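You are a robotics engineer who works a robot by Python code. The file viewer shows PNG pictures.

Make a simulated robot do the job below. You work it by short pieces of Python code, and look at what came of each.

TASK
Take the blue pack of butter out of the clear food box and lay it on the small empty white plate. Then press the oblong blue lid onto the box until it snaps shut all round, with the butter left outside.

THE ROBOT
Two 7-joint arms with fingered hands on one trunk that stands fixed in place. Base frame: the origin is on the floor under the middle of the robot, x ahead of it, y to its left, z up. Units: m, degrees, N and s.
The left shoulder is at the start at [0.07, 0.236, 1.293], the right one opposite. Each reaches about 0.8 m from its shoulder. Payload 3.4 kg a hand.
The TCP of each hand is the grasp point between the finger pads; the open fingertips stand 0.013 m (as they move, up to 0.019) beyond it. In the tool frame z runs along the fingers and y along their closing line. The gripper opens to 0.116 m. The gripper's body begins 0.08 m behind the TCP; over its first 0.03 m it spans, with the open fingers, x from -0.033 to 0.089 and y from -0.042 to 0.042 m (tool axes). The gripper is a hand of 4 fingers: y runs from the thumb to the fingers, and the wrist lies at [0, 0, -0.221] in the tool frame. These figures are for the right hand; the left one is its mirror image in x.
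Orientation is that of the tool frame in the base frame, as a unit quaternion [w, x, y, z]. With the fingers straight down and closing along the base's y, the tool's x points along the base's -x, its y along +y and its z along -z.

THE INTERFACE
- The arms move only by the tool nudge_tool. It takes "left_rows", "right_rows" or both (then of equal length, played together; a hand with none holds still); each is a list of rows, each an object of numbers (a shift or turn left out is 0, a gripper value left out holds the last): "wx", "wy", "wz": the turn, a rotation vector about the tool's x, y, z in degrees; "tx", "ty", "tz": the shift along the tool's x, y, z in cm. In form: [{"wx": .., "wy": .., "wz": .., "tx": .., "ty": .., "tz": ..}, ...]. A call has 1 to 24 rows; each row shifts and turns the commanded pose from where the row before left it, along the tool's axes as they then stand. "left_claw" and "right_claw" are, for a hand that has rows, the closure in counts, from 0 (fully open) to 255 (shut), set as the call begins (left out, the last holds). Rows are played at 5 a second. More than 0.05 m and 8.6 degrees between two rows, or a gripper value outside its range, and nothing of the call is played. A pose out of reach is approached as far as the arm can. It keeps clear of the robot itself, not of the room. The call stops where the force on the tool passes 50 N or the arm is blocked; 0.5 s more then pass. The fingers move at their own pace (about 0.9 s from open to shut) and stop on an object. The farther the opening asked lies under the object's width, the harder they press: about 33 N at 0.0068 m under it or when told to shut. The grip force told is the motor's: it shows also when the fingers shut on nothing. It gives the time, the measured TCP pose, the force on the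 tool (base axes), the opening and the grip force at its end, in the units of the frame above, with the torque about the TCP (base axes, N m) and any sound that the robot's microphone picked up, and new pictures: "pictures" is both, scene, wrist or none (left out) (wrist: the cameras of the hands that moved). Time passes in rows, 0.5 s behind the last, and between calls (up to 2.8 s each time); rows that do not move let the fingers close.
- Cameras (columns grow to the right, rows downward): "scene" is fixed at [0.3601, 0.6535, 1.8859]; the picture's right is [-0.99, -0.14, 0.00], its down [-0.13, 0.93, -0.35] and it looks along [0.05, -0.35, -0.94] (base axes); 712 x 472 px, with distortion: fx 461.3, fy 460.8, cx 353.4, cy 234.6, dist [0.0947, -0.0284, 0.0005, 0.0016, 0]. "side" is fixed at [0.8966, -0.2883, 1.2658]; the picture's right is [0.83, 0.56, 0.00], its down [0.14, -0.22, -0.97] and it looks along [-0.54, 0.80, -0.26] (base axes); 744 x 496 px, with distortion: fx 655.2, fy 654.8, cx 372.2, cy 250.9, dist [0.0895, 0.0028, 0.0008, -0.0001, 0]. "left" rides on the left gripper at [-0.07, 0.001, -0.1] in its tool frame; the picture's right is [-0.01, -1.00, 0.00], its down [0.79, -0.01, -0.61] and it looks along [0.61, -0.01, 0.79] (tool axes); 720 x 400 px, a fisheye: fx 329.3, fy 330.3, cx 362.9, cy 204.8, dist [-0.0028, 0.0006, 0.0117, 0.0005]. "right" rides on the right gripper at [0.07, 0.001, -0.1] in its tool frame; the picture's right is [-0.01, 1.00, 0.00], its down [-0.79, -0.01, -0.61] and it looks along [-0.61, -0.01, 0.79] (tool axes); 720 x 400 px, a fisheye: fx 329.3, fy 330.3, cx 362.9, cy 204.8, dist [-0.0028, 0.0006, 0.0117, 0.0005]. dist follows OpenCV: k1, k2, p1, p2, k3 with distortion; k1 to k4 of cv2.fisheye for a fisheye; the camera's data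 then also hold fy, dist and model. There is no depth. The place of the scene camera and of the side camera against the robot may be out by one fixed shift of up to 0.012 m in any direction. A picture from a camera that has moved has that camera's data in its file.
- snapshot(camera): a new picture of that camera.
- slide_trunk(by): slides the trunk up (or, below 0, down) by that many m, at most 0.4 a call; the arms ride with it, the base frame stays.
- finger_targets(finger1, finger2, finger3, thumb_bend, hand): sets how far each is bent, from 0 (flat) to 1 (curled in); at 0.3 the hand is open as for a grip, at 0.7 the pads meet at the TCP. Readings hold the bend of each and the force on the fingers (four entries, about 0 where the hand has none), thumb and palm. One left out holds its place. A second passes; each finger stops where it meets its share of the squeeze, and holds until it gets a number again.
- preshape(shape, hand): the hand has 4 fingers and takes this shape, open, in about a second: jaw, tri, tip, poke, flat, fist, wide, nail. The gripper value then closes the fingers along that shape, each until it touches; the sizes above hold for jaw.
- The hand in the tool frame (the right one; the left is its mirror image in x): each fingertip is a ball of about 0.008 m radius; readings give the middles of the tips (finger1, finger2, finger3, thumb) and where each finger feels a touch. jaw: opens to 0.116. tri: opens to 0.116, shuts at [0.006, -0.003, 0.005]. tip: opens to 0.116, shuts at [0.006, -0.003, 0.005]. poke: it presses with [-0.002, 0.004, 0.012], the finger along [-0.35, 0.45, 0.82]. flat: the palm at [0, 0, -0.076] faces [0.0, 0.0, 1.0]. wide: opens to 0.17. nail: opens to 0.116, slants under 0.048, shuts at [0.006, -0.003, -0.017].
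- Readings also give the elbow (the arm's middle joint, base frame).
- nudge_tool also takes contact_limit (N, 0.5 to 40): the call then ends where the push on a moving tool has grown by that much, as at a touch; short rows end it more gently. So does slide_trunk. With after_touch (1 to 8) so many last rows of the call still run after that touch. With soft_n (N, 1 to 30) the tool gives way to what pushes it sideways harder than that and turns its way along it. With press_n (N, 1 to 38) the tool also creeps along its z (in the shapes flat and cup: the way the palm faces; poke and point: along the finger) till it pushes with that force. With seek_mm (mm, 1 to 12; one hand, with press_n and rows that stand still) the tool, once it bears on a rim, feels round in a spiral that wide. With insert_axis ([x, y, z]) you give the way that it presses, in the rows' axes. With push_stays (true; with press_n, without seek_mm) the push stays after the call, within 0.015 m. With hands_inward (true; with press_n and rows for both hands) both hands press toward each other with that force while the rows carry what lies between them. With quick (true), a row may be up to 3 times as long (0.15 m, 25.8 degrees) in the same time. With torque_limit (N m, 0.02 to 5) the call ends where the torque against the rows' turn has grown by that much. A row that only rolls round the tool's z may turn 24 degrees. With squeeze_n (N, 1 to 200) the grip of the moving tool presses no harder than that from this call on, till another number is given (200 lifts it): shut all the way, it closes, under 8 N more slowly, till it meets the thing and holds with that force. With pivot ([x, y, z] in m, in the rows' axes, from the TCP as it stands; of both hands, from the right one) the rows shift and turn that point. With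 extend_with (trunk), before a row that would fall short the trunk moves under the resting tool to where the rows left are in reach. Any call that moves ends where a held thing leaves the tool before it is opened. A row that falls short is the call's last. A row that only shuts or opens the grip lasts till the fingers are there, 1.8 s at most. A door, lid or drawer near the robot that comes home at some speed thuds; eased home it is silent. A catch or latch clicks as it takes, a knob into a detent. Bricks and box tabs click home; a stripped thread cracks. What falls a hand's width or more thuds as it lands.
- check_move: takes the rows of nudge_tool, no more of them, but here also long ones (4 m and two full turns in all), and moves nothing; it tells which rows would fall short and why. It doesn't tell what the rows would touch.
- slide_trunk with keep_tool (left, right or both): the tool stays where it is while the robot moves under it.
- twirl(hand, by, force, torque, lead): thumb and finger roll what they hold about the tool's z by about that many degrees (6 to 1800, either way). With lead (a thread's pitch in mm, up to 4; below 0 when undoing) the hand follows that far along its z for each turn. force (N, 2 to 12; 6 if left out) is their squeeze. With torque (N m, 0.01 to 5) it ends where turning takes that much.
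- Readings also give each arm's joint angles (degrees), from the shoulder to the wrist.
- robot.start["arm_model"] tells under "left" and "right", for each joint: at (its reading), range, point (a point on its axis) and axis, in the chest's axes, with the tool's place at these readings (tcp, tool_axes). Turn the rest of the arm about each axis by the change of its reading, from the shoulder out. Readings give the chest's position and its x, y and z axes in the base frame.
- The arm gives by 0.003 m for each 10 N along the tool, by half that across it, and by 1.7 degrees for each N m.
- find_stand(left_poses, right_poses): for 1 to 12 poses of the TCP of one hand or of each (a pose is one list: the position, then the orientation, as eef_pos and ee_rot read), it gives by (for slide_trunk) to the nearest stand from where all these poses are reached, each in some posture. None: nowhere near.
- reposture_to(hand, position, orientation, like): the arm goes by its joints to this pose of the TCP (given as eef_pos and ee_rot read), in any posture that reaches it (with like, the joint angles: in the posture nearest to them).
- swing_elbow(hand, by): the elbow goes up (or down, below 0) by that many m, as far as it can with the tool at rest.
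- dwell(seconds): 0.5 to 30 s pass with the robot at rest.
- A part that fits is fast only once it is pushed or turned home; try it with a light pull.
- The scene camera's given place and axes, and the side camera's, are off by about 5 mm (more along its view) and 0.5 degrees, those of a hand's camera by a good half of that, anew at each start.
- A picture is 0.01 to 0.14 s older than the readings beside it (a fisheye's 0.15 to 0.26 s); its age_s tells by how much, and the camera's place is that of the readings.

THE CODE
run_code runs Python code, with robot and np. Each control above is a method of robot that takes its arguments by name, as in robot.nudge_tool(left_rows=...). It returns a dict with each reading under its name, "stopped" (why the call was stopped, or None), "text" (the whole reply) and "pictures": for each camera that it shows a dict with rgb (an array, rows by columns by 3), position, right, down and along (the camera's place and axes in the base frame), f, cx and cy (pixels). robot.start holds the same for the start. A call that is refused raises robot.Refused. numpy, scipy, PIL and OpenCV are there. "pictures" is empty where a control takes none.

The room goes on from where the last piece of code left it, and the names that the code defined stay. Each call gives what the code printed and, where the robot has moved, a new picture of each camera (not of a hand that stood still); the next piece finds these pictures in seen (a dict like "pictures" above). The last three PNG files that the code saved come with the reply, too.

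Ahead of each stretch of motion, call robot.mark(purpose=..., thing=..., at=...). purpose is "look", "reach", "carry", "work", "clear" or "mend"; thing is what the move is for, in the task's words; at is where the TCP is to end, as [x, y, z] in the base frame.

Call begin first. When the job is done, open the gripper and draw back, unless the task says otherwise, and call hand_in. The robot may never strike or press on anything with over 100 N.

Request:
begin()

```text
The code runs in /workdir/runs/start0.
time: 0.0
left_eef_pos: [0.3545, 0.4459, 1.1533]
left_ee_rot: [0.0, 0.001, 1.0, 0.0]
left_ft_force: [0.2, 0.0, 0.3]
left_ft_torque: [-0.03, -0.01, 0.01]
left_finger_gap: 0.1159
left_grasp_force: 0.0
left_shape: jaw
left_bend: [0.3, 0.3, 0.3, 0.3]
left_finger forces: [0.1, 0.0, 0.0, 0.0, 0.0, 0.1]
left_fingertips: [[-0.0187, 0.066, 0.005], [0.019, 0.0655, 0.0046], [0.0195, -0.0651, 0.0054], [-0.0197, -0.0663, 0.0053]]
left_joint angles: [15.8, 125.0, -21.4, 114.8, -59.9, 74.7, -80.8]
left_elbow: [0.0525, 0.4698, 1.4425]
right_eef_pos: [0.4695, 0.0811, 1.2086]
right_ee_rot: [-0.001, -0.001, 1.0, -0.001]
right_ft_force: [-0.7, 0.8, -0.8]
right_ft_torque: [-0.03, -0.03, -0.02]
right_finger_gap: 0.1156
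right_grasp_force: 0.0
right_shape: jaw
right_bend: [0.3, 0.3, 0.3, 0.3]
right_finger forces: [0.0, 0.0, 0.0, 0.0, 0.0, 0.1]
right_fingertips: [[0.0187, 0.0662, 0.0051], [-0.0183, 0.0665, 0.0051], [-0.0189, -0.0661, 0.0053], [0.0192, -0.0658, 0.0053]]
right_joint angles: [94.1, -7.1, -67.4, 62.3, 83.1, -111.4, -21.0]
right_elbow: [0.3381, -0.1747, 1.3249]
trunk travel left (down, up): [-0.8, 0.14]
chest position: [0.0035, 0.0023, 1.293]
chest axes: [[1.0, 0.0, -0.0023], [0.0, 1.0, -0.0019], [0.0023, 0.0019, 1.0]]
at 0 s; pictures: scene, right, left, side
```

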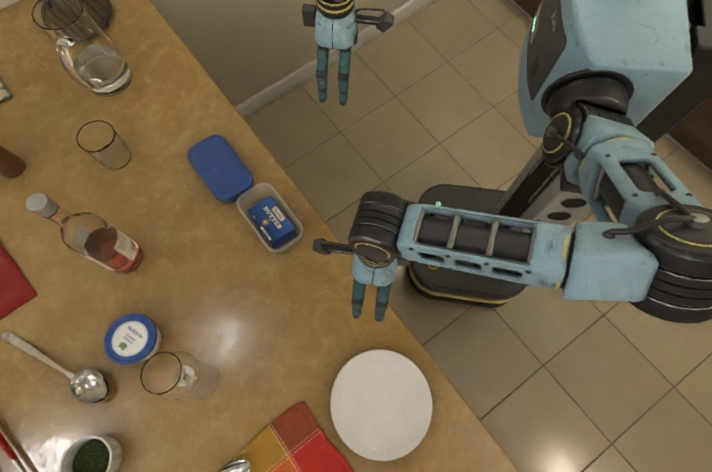

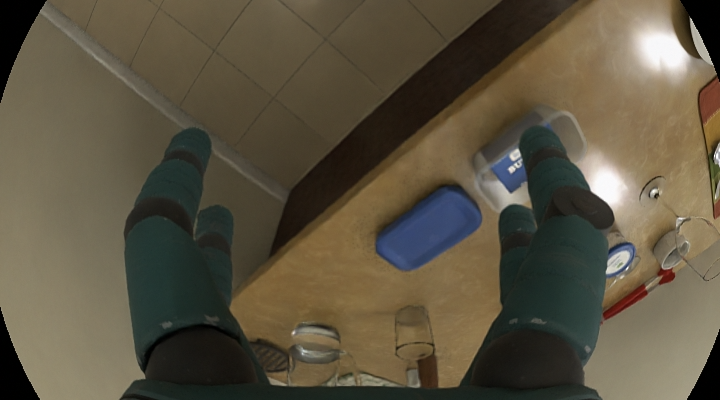

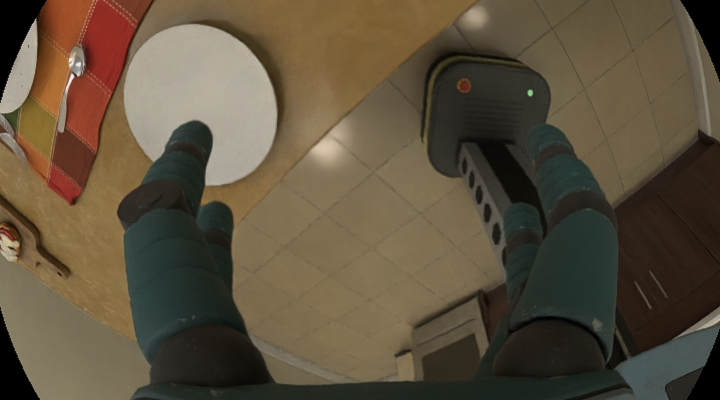

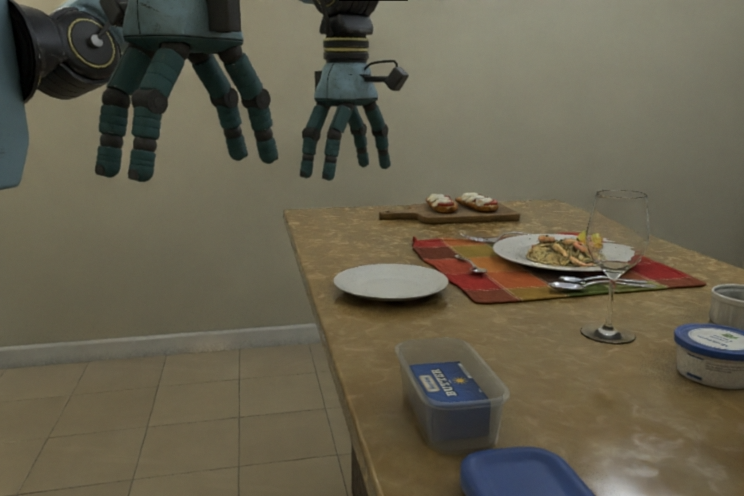

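```python
import numpy as np, cv2
from PIL import Image
S=robot.start
print(S.keys())
for k,v in S['pictures'].items():
    print(k,{a:(b if a!='rgb' else b.shape) for a,b in v.items()})
print(S['arm_model'])
def crop(p,x0,y0,x1,y1,s,name):
    im=Image.fromarray(p['rgb'][y0:y1,x0:x1]).resize(((x1-x0)*s,(y1-y0)*s),Image.BICUBIC)
    im.save(name)
P=S['pictures']
crop(P['scene'],170,120,330,270,6,'a.png')
crop(P['side'],370,320,630,496,4,'b.png')
crop(P['right'],360,80,620,290,4,'c.png')
```

```text
dict_keys(['stopped', 'text', 'time', 'left_eef_pos', 'left_ee_rot', 'left_ft_force', 'left_ft_torque', 'left_finger_gap', 'left_grasp_force', 'left_shape', 'left_bend', 'left_finger forces', 'left_fingertips', 'left_joint angles', 'left_elbow', 'right_eef_pos', 'right_ee_rot', 'right_ft_force', 'right_ft_torque', 'right_finger_gap', 'right_grasp_force', 'right_shape', 'right_bend', 'right_finger forces', 'right_fingertips', 'right_joint angles', 'right_elbow', 'trunk travel left (down, up)', 'chest position', 'chest axes', 'pictures', 'arm_model'])
scene {'position': array([0.3601, 0.6535, 1.8859]), 'right': array([-0.9908, -0.1355,  0.    ]), 'down': array([-0.1268,  0.9272, -0.3524]), 'along': array([ 0.0477, -0.3492, -0.9358]), 'f': 461.3, 'cx': 353.4, 'cy': 234.6, 'fy': 460.8, 'dist': array([ 0.0947, -0.0284,  0.0005,  0.0016,  0.    ]), 'model': 'radial', 'age_s': 0.104, 'rgb': (472, 712, 3)}
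right {'position': array([0.3984, 0.082 , 1.309 ]), 'right': array([8.5e-03, 1.0e+00, 1.0e-04]), 'down': array([ 0.7947, -0.0068,  0.6069]), 'along': array([ 0.6069, -0.005 , -0.7947]), 'f': 329.3, 'cx': 362.9, 'cy': 204.8, 'fy': 330.3, 'dist': array([-0.0028,  0.0006,  0.0117,  0.0005]), 'model': 'fisheye', 'age_s': 0.175, 'rgb': (400, 720, 3)}
left {'position': array([0.4239, 0.4474, 1.2536]), 'right': array([ 8.6e-03, -1.0e+00,  8.0e-04]), 'down': array([-0.7939, -0.0063,  0.6081]), 'along': array([-0.6081, -0.0058, -0.7939]), 'f': 329.3, 'cx': 362.9, 'cy': 204.8, 'fy': 330.3, 'dist': array([-0.0028,  0.0006,  0.0117,  0.0005]), 'model': 'fisheye', 'age_s': 0.178, 'rgb': (400, 720, 3)}
side {'position': array([ 0.8966, -0.2883,  1.2658]), 'right': array([0.8311, 0.5561, 0.    ]), 'down': array([ 0.1443, -0.2156, -0.9658]), 'along': array([-0.5371,  0.8026, -0.2594]), 'f': 655.2, 'cx': 372.2, 'cy': 250.9, 'fy': 654.8, 'dist': array([ 0.0895,  0.0028,  0.0008, -0.0001,  0.    ]), 'model': 'radial', 'age_s': 0.106, 'rgb': (496, 744, 3)}
{'left': {'at': [15.81, 124.99, -21.43, 114.84, -59.88, 74.66, -80.76], 'range': [[-66.0, 170.0], [-23.0, 147.0], [-147.0, 147.0], [2.0, 144.0], [-164.0, 164.0], [-115.0, 115.0], [-172.0, 172.0]], 'point': [[0.067, 0.1667, 0.0006], [0.067, 0.2336, 0.0007], [0.0541, 0.3008, 0.0461], [0.052, 0.4634, 0.151], [0.1522, 0.4723, 0.1396], [0.3489, 0.4406, 0.0858], [0.3491, 0.4409, 0.0308]], 'axis': [[0.0, -1.0, -0.0019], [0.9615, -0.0005, 0.2746], [0.1575, -0.8182, -0.5529], [-0.1418, 0.5353, -0.8326], [-0.953, 0.1536, 0.2611], [0.1603, 0.9871, 0.0047], [-0.0043, -0.004, 1.0]], 'slides': [False, False, False, False, False, False, False], 'tcp': [0.3498, 0.4415, -0.1357], 'tool_axes': [[-1.0, -0.0001, -0.0043], [-0.0002, 1.0, 0.004], [0.0043, 0.004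, -1.0]]}, 'right': {'at': [94.11, -7.14, -67.39, 62.32, 83.07, -111.36, -21.04], 'range': [[-66.0, 170.0], [-23.0, 147.0], [-147.0, 147.0], [2.0, 144.0], [-164.0, 164.0], [-115.0, 115.0], [-172.0, 172.0]], 'point': [[0.067, -0.1716, -0.0001], [0.067, -0.2385, -0.0002], [0.1482, -0.2283, 0.0058], [0.3336, -0.1783, 0.0308], [0.3929, -0.103, 0.0633], [0.4617, 0.0761, 0.1392], [0.4619, 0.0763, 0.0842]], 'axis': [[0.0, -1.0, -0.0019], [0.074, 0.0019, -0.9973], [0.9895, 0.1242, 0.0737], [-0.0207, -0.3833, 0.9234], [0.3331, 0.8682, 0.3678], [0.9333, -0.3591, 0.0025], [0.0037, 0.0027, -1.0]], 'slides': [False, False, False, False, False, False, False], 'tcp': [0.4625, 0.0767, -0.0822], 'tool_axes': [[-1.0, 0.0001, -0.0037], [0.0001, 1.0, 0.0027], [0.0037, 0.0027, -1.0]]}}
at 0 s; pictures: a.png, b.png, c.png
```

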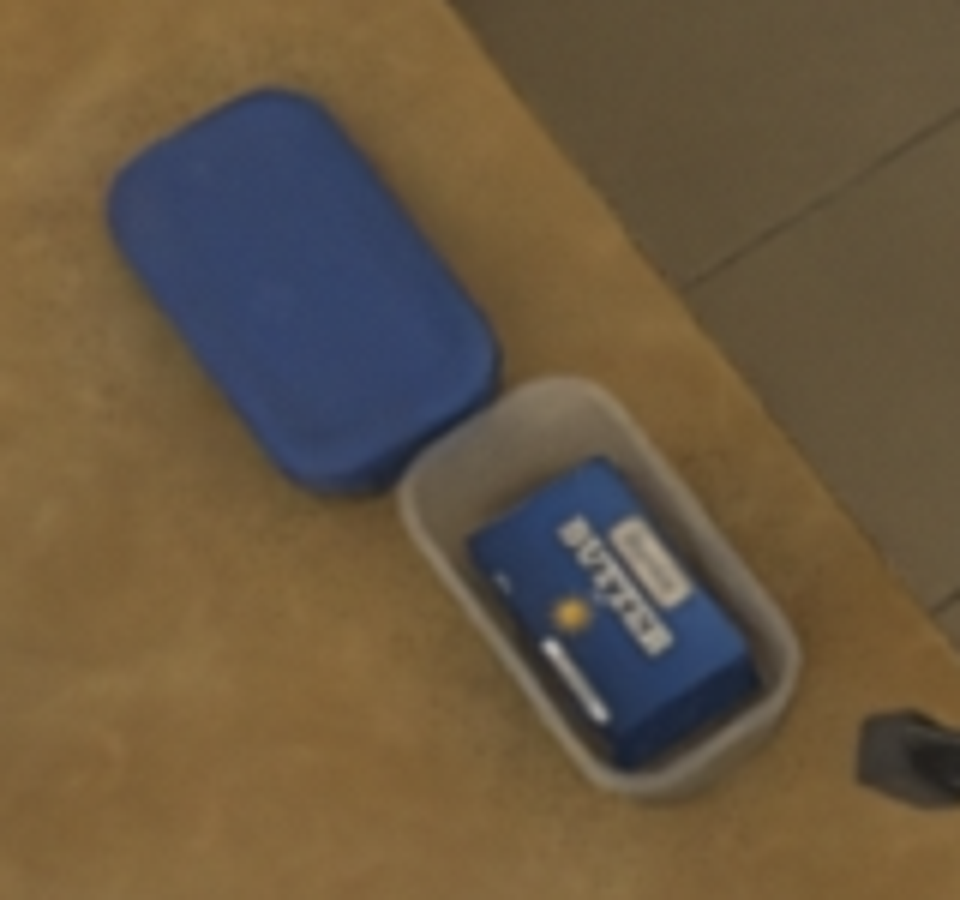

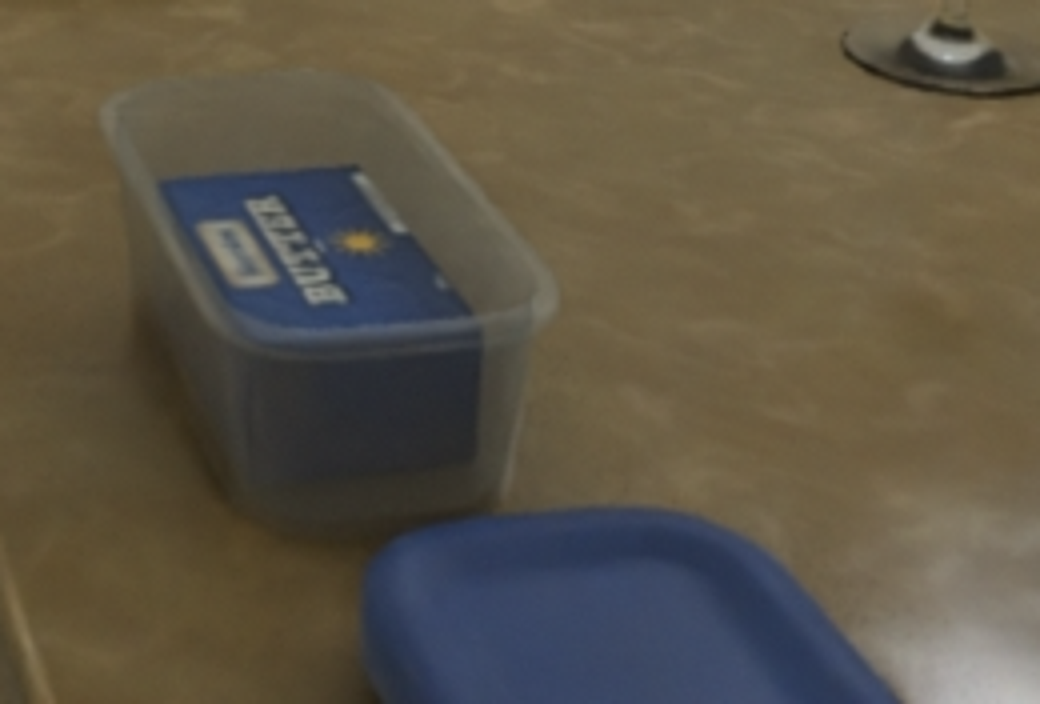

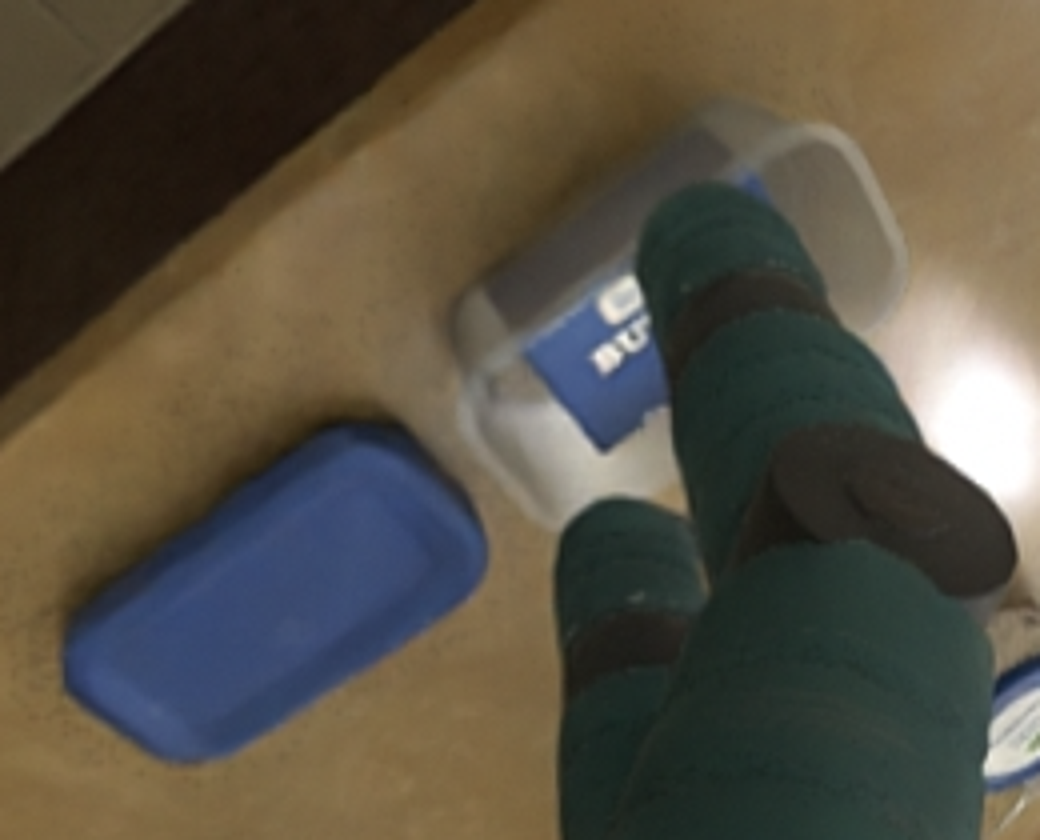

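```python
from scipy.spatial.transform import Rotation as Rot
from scipy.optimize import least_squares
def K(p): return np.array([[p['f'],0,p['cx']],[0,p['fy'],p['cy']],[0,0,1.]])
def Rc(p): return np.array([p['right'],p['down'],p['along']])
def ray(p,uv):
    uv=np.array(uv,float).reshape(-1,1,2)
    if p['model']=='fisheye': n=cv2.fisheye.undistortPoints(uv,K(p),np.array(p['dist'],float))
    else: n=cv2.undistortPoints(uv,K(p),np.array(p['dist'],float))
    n=n.reshape(-1,2); d=np.c_[n,np.ones(len(n))]@Rc(p)
    d/=np.linalg.norm(d,axis=1)[:,None]
    return d if len(d)>1 else d[0]
def proj(p,X):
    X=np.array(X,float).reshape(-1,3); c=(X-p['position'])@Rc(p).T
    if p['model']=='fisheye':
        r=np.hypot(c[:,0],c[:,1]); th=np.arctan2(r,c[:,2]); k=p['dist']
        td=th*(1+k[0]*th**2+k[1]*th**4+k[2]*th**6+k[3]*th**8)
        s=td/np.maximum(r,1e-9)
        return np.c_[p['f']*c[:,0]*s+p['cx'],p['fy']*c[:,1]*s+p['cy']]
    uv,_=cv2.projectPoints(c,np.zeros(3),np.zeros(3),K(p),np.array(p['dist'],float))
    return uv.reshape(-1,2)
def onz(p,uv,z):
    d=ray(p,uv); o=np.array(p['position'])
    return o+d*((z-o[2])/d[...,2])[...,None] if d.ndim>1 else o+d*(z-o[2])/d[2]
def tri(obs):
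    A=np.zeros((3,3));b=np.zeros(3)
    for p,uv in obs:
        d=ray(p,uv);M=np.eye(3)-np.outer(d,d);A+=M;b+=M@p['position']
    X=np.linalg.solve(A,b)
    return X,[np.round(proj(p,X)[0]-uv,1) for p,uv in obs]
np.set_printoptions(precision=4,suppress=True)
sc=lambda x,y:(170+(x+.5)/6-.5,120+(y+.5)/6-.5)
sd=lambda x,y:(370+(x+.5)/4-.5,320+(y+.5)/4-.5)
rt=lambda x,y:(360+(x+.5)/4-.5,80+(y+.5)/4-.5)
print('sun',tri([(P['scene'],sc(570,613)),(P['side'],sd(358,242))]))
print('c1',tri([(P['scene'],sc(468,540)),(P['side'],sd(481,322)),(P['right'],rt(604,451))]))
print('c2',tri([(P['scene'],sc(602,455)),(P['right'],rt(522,352))]))
print('c3',tri([(P['scene'],sc(748,650)),(P['side'],sd(162,181))]))
print('c4',tri([(P['scene'],sc(617,738)),(P['side'],sd(358,165))]))
print('B',tri([(P['scene'],sc(572,532)),(P['side'],sd(320,294)),(P['right'],rt(605,360))]))
crop(P['scene'],310,330,460,472,6,'a.png')
crop(P['side'],320,240,480,330,6,'b.png')
crop(P['left'],100,0,320,210,4,'c.png')
```

```text
sun (array([0.6092, 0.3016, 0.9468]), [array([-2. ,  0.6]), array([-4.3,  0. ])])
c1 (array([0.6517, 0.2838, 0.9491]), [array([-2.7,  2.5]), array([-5.3, -5. ]), array([-4.6, -0.6])])
c2 (array([0.6023, 0.2429, 0.9646]), [array([-0.3, -0.3]), array([ 0.3, -0.6])])
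c3 (array([0.5433, 0.3074, 0.9454]), [array([-2.4,  0.9]), array([-5. , -0.2])])
c4 (array([0.5845, 0.3473, 0.9455]), [array([-2.8,  0.8]), array([-5.6,  0. ])])
B (array([0.6132, 0.2745, 0.9495]), [array([-1.9,  2.1]), array([-3. , -4.7]), array([-4.4, -1. ])])
at 0 s; pictures: a.png, b.png, c.png
```

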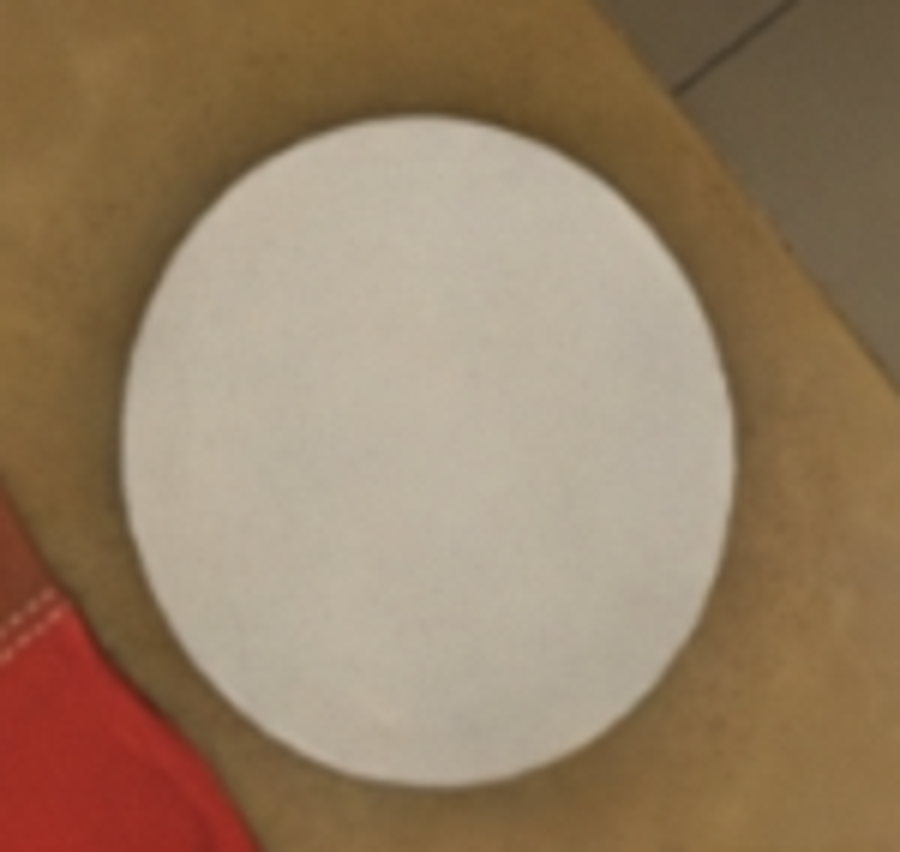

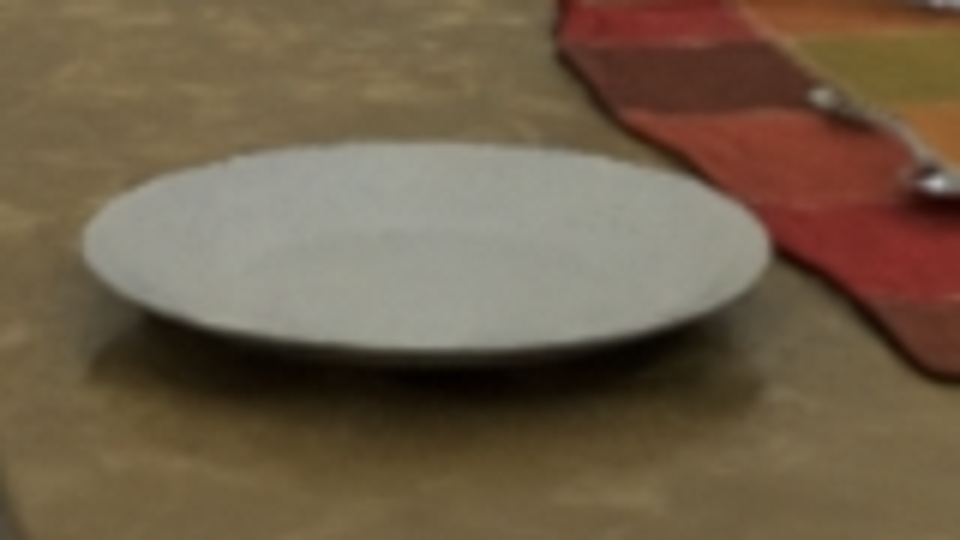

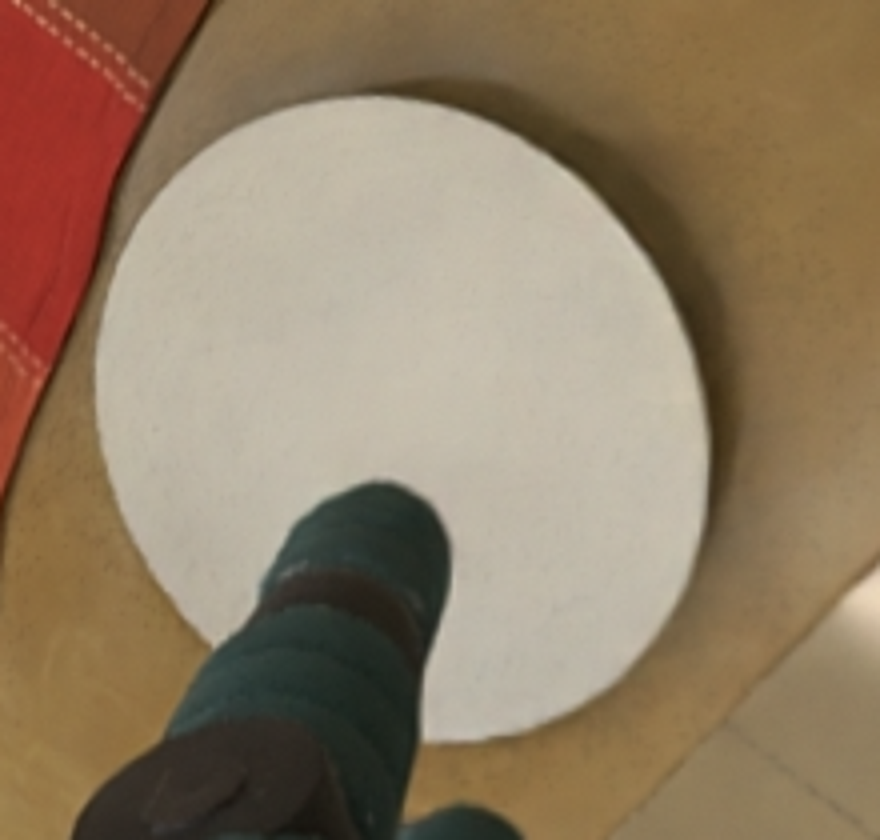

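```python
def Rq(q): return Rot.from_quat([q[1],q[2],q[3],q[0]]).as_matrix()
def tips(S,h): return np.array(S[h+'_eef_pos'])+np.array(S[h+'_fingertips'])@Rq(S[h+'_ee_rot']).T
from PIL import ImageDraw
def view(p,x0,y0,x1,y1,s,name,pts=None,lines=None,circ=None,gain=1.0,grid=False):
    a=np.clip(p['rgb'][y0:y1,x0:x1].astype(float)*gain,0,255).astype(np.uint8)
    im=Image.fromarray(a).resize(((x1-x0)*s,(y1-y0)*s),Image.BICUBIC)
    d=ImageDraw.Draw(im)
    T=lambda uv:(np.array(uv)-[x0,y0]+.5)*s-.5
    if pts is not None:
        for uv in proj(p,pts):
            u,v=T(uv); d.ellipse([u-2,v-2,u+2,v+2],fill='red')
    if circ is not None:
        for X,r in circ:
            uv=proj(p,X)[0];u,v=T(uv); rr=r*p['f']/np.linalg.norm(X-p['position'])*s
            d.ellipse([u-rr,v-rr,u+rr,v+rr],outline='red')
    if lines is not None:
        for i,L in enumerate(lines):
            uv=T(proj(p,L)); d.line([tuple(x) for x in uv],fill=['red','yellow','lime','cyan','magenta','white'][i%6],width=1)
    im.save(name); return im
TL,TR=tips(S,'left'),tips(S,'right')
C=[(x,0.008) for x in np.r_[TL,TR]]
view(P['side'],80,100,400,200,4,'a.png',circ=C,gain=1.6)
i1=view(P['scene'],300,60,370,120,8,'b.png',circ=C,gain=1.3)
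i2=view(P['scene'],335,275,405,335,8,'b.png',circ=C,gain=1.3)
im=Image.new('RGB',(1120,480));im.paste(i1,(0,0));im.paste(i2,(560,0));im.save('b.png')
i1=view(P['right'],120,100,620,260,2,'c.png',circ=C,gain=1.3)
i2=view(P['left'],120,100,620,260,2,'c.png',circ=C,gain=1.3)
im=Image.new('RGB',(1000,640));im.paste(i1,(0,0));im.paste(i2,(0,320));im.save('c.png')
for c in ['side','scene']: print(c,proj(P[c],np.r_[TL,TR]))
```

```text
side [[379.1359 158.3951]
 [357.7134 156.4038]
 [300.6226 166.7667]
 [323.4887 169.1412]
 [232.3332 144.2713]
 [262.6911 146.8694]
 [135.9196 162.3118]
 [102.8436 158.2142]]
scene [[357.2224 313.8421]
 [380.6997 316.7746]
 [389.8544 240.7494]
 [367.0513 237.1004]
 [341.4846  98.4817]
 [320.728   96.2586]
 [331.5439  36.2879]
 [351.9026  38.6198]]
at 0 s; pictures: a.png, b.png, c.png
```

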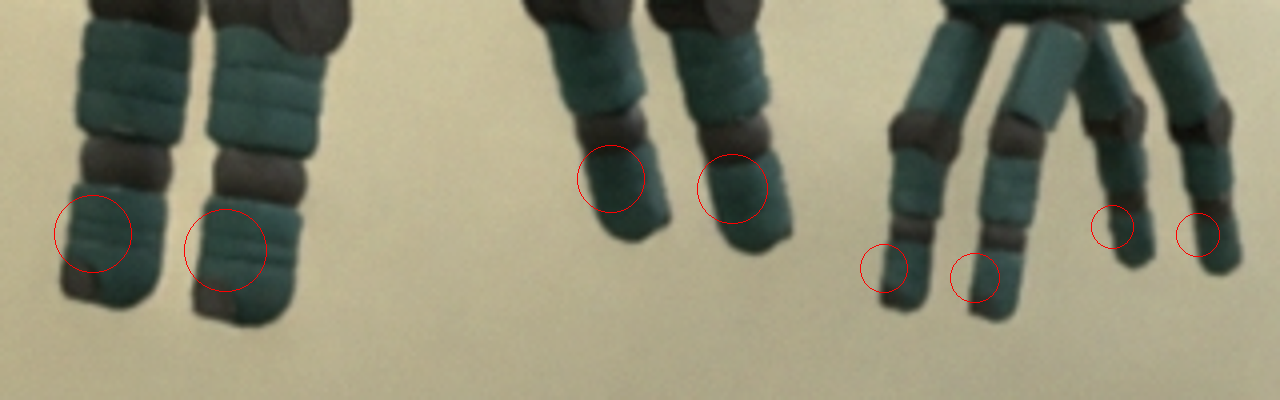

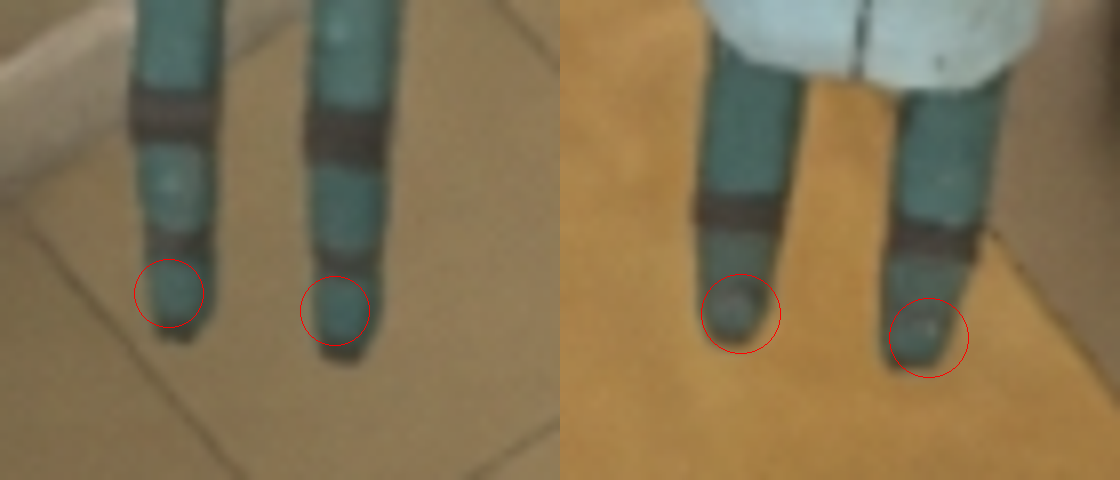

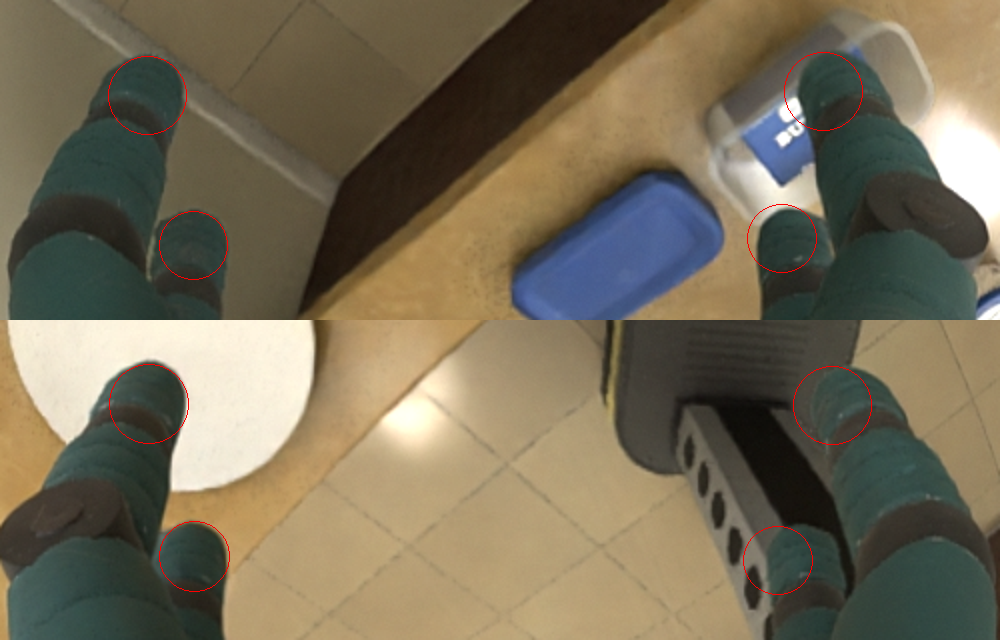

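```python
def gview(p,x0,y0,x1,y1,s,name,step=10,gain=1.0,lines=None,pts=None):
    im=view(p,x0,y0,x1,y1,s,name,gain=gain,lines=lines,pts=pts); d=ImageDraw.Draw(im)
    for x in range((x0//step+1)*step,x1,step):
        u=(x-x0+.5)*s-.5; d.line([(u,0),(u,6)],fill='white'); d.text((u+2,6),str(x),fill='white')
    for y in range((y0//step+1)*step,y1,step):
        v=(y-y0+.5)*s-.5; d.line([(0,v),(6,v)],fill='white'); d.text((8,v-5),str(y),fill='white')
    im.save(name); return im
# average several snapshots for lower noise
def avg(cam,n=6):
    L=[robot.snapshot(camera=cam) for i in range(n)]
    ps=[(l['pictures'][cam] if 'pictures' in l else l) for l in L]
    p=dict(ps[0]); p['rgb']=np.mean([q['rgb'].astype(float) for q in ps],0).round().astype(np.uint8); return p
r=robot.snapshot(camera='scene'); print(r.keys())
A0={c:avg(c) for c in ['scene','side','left','right']}
print([np.abs(A0[c]['rgb'].astype(float)-P[c]['rgb']).mean() for c in A0])
gview(A0['scene'],225,172,315,262,11,'a.png',gain=1.4)
gview(A0['side'],385,328,525,462,7,'b.png',gain=1.7)
gview(A0['right'],460,95,600,225,7,'c.png',gain=1.2)
```

```text
dict_keys(['stopped', 'text', 'taken', 'pictures'])
[np.float64(1.581680870310417), np.float64(1.3603984203376114), np.float64(1.4347835648148148), np.float64(1.8009027777777777)]
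at 0 s; pictures: a.png, b.png, c.png
```

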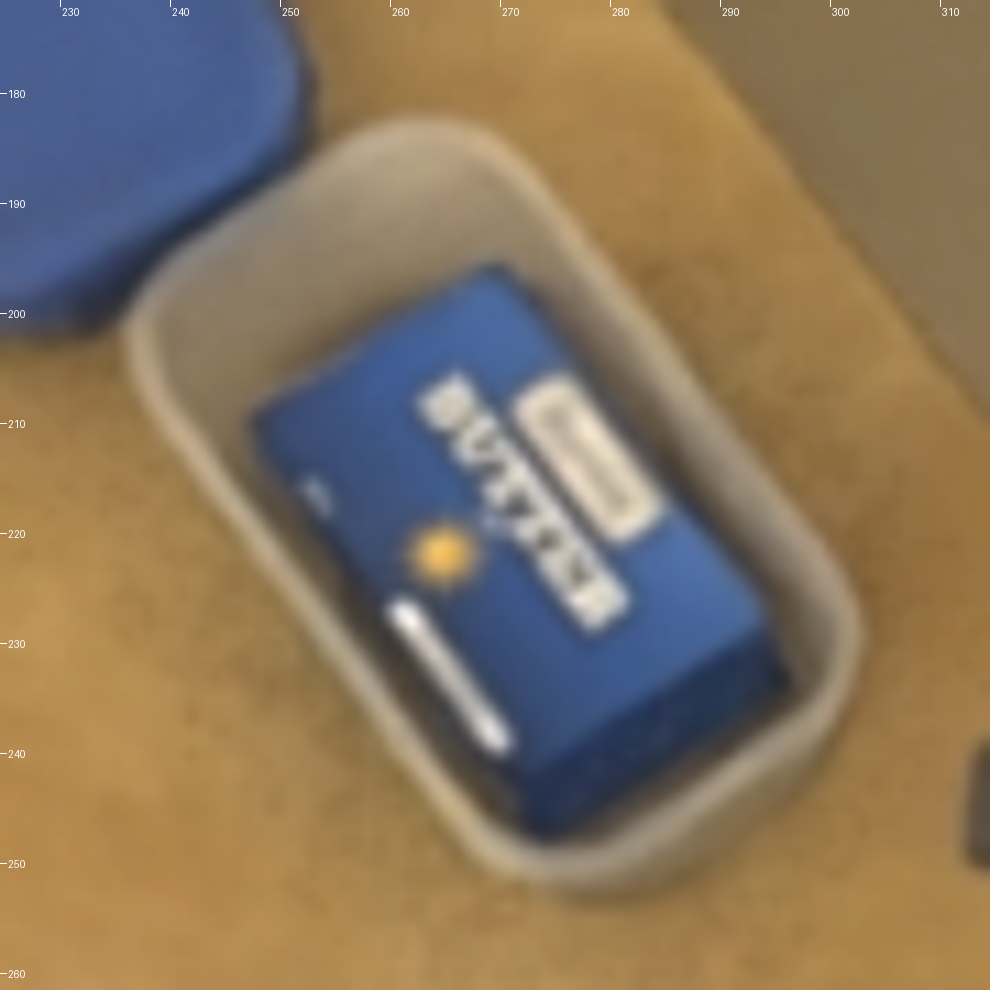

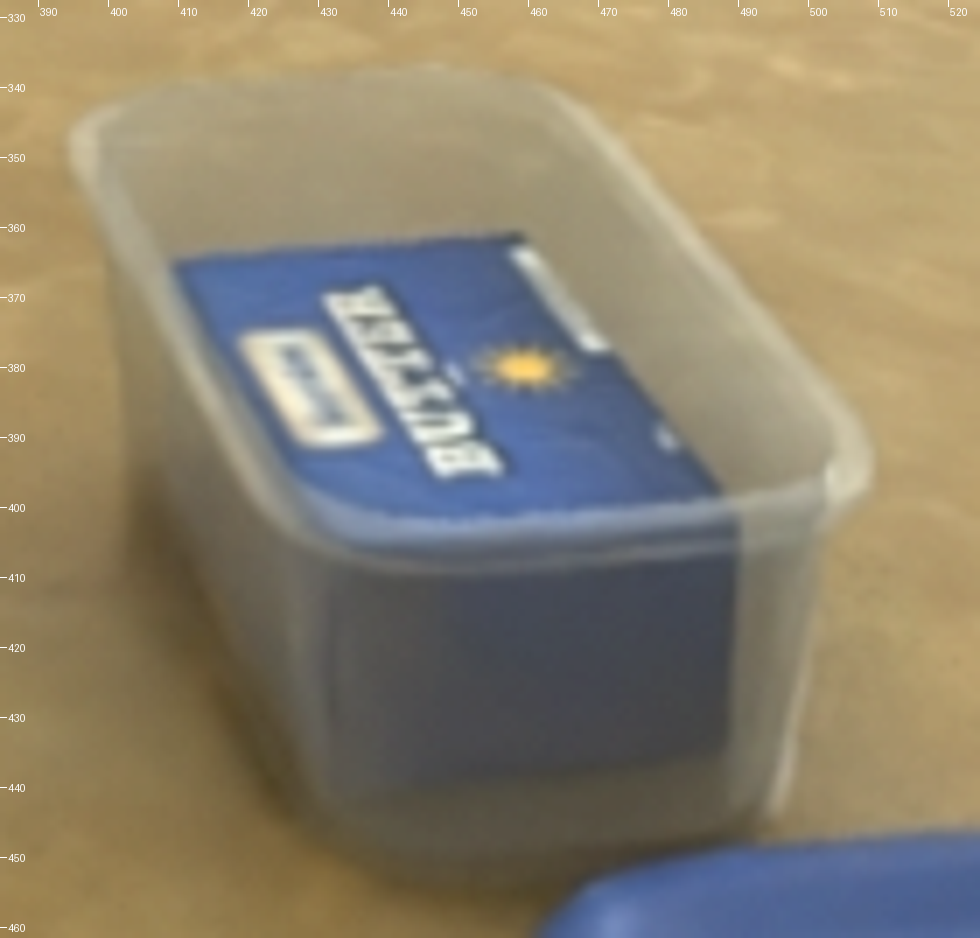

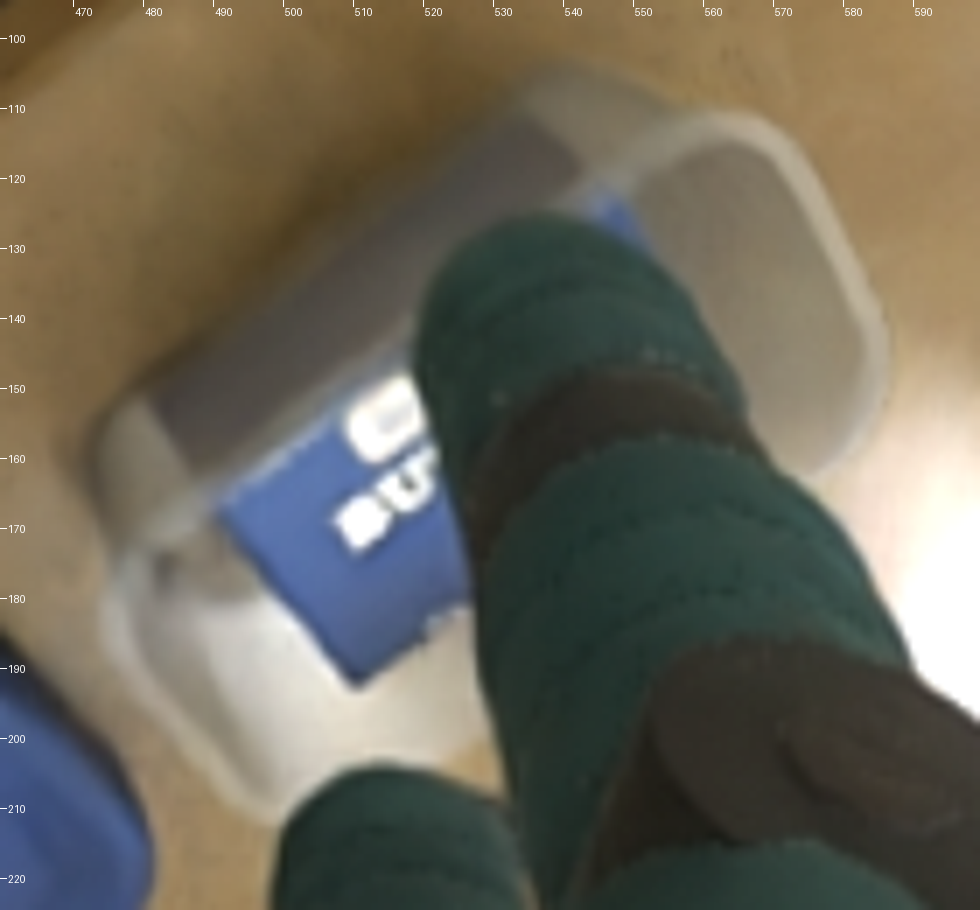

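```python
gview(A0['scene'],180,126,265,211,11,'a.png',gain=1.5)
gview(A0['side'],450,436,610,496,7,'b.png',gain=1.8)
gview(A0['right'],368,175,492,280,8,'c.png',gain=1.6)
```

```text
at 0 s; pictures: a.png, b.png, c.png
```

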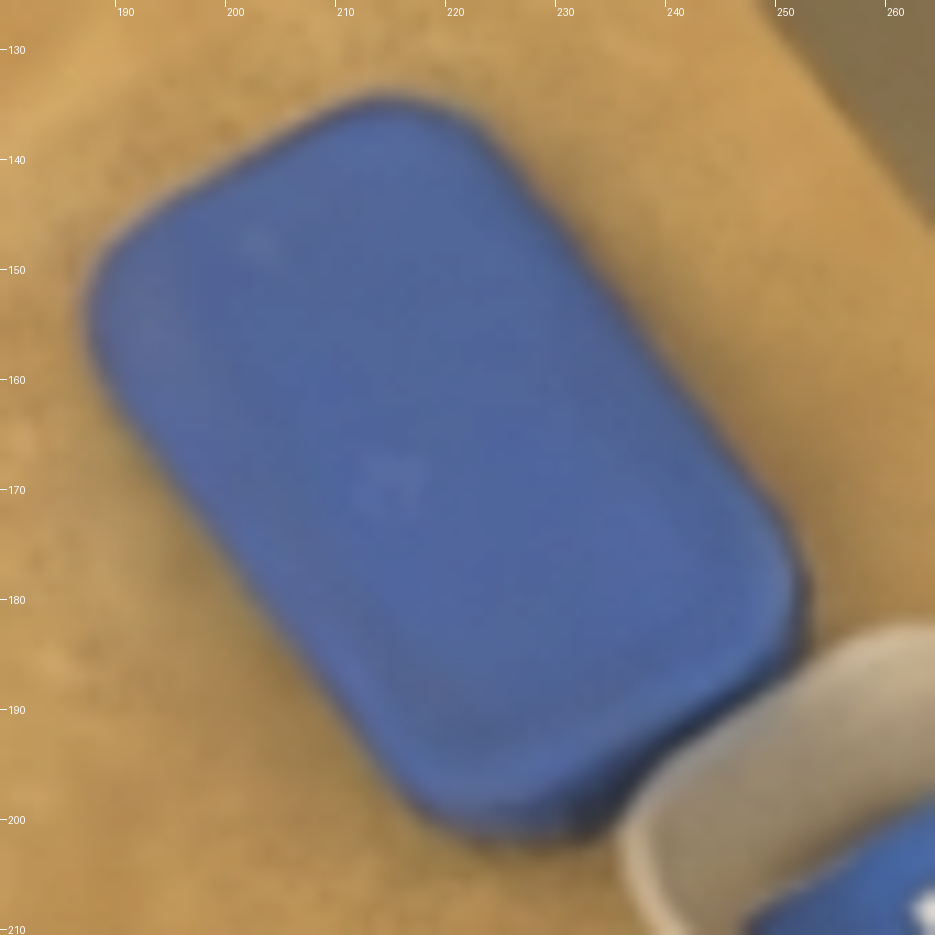

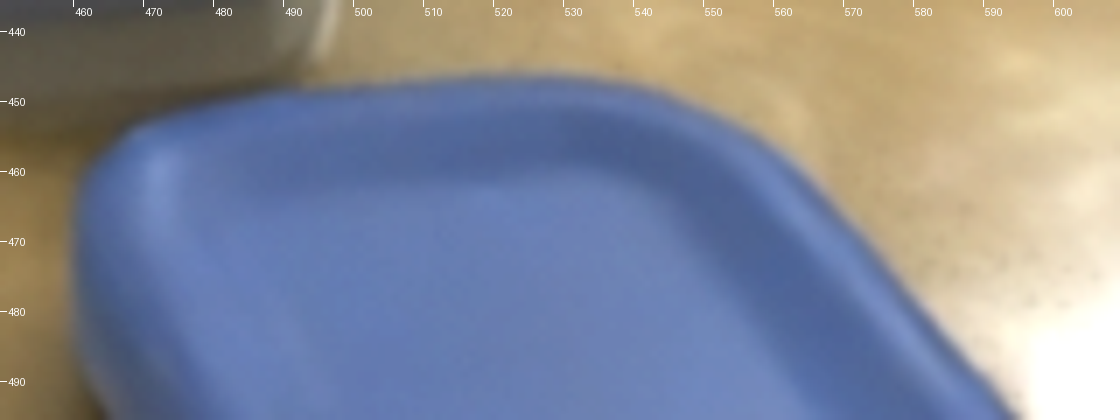

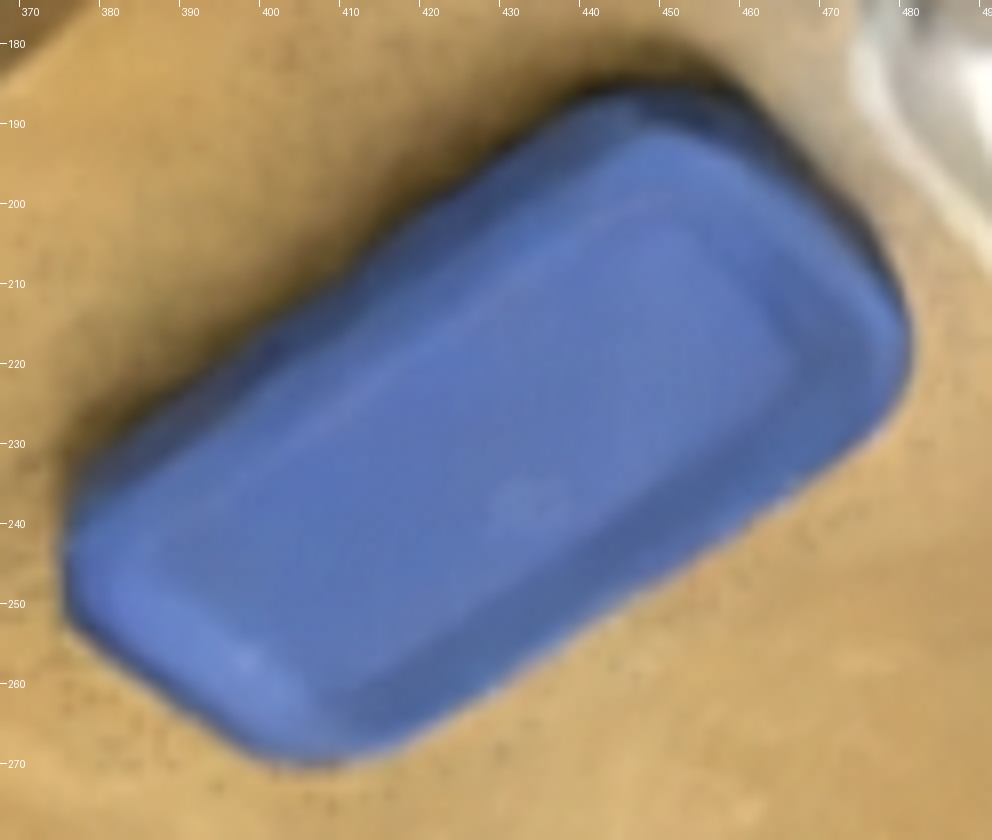

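```python
gview(A0['scene'],0,0,712,472,2,'a.png',step=50,gain=1.3)
gview(A0['side'],0,0,744,496,2,'b.png',step=50,gain=1.5)
gview(A0['right'],0,0,720,400,2,'c.png',step=50,gain=1.3)
```

```text
at 0 s; pictures: a.png, b.png, c.png
```

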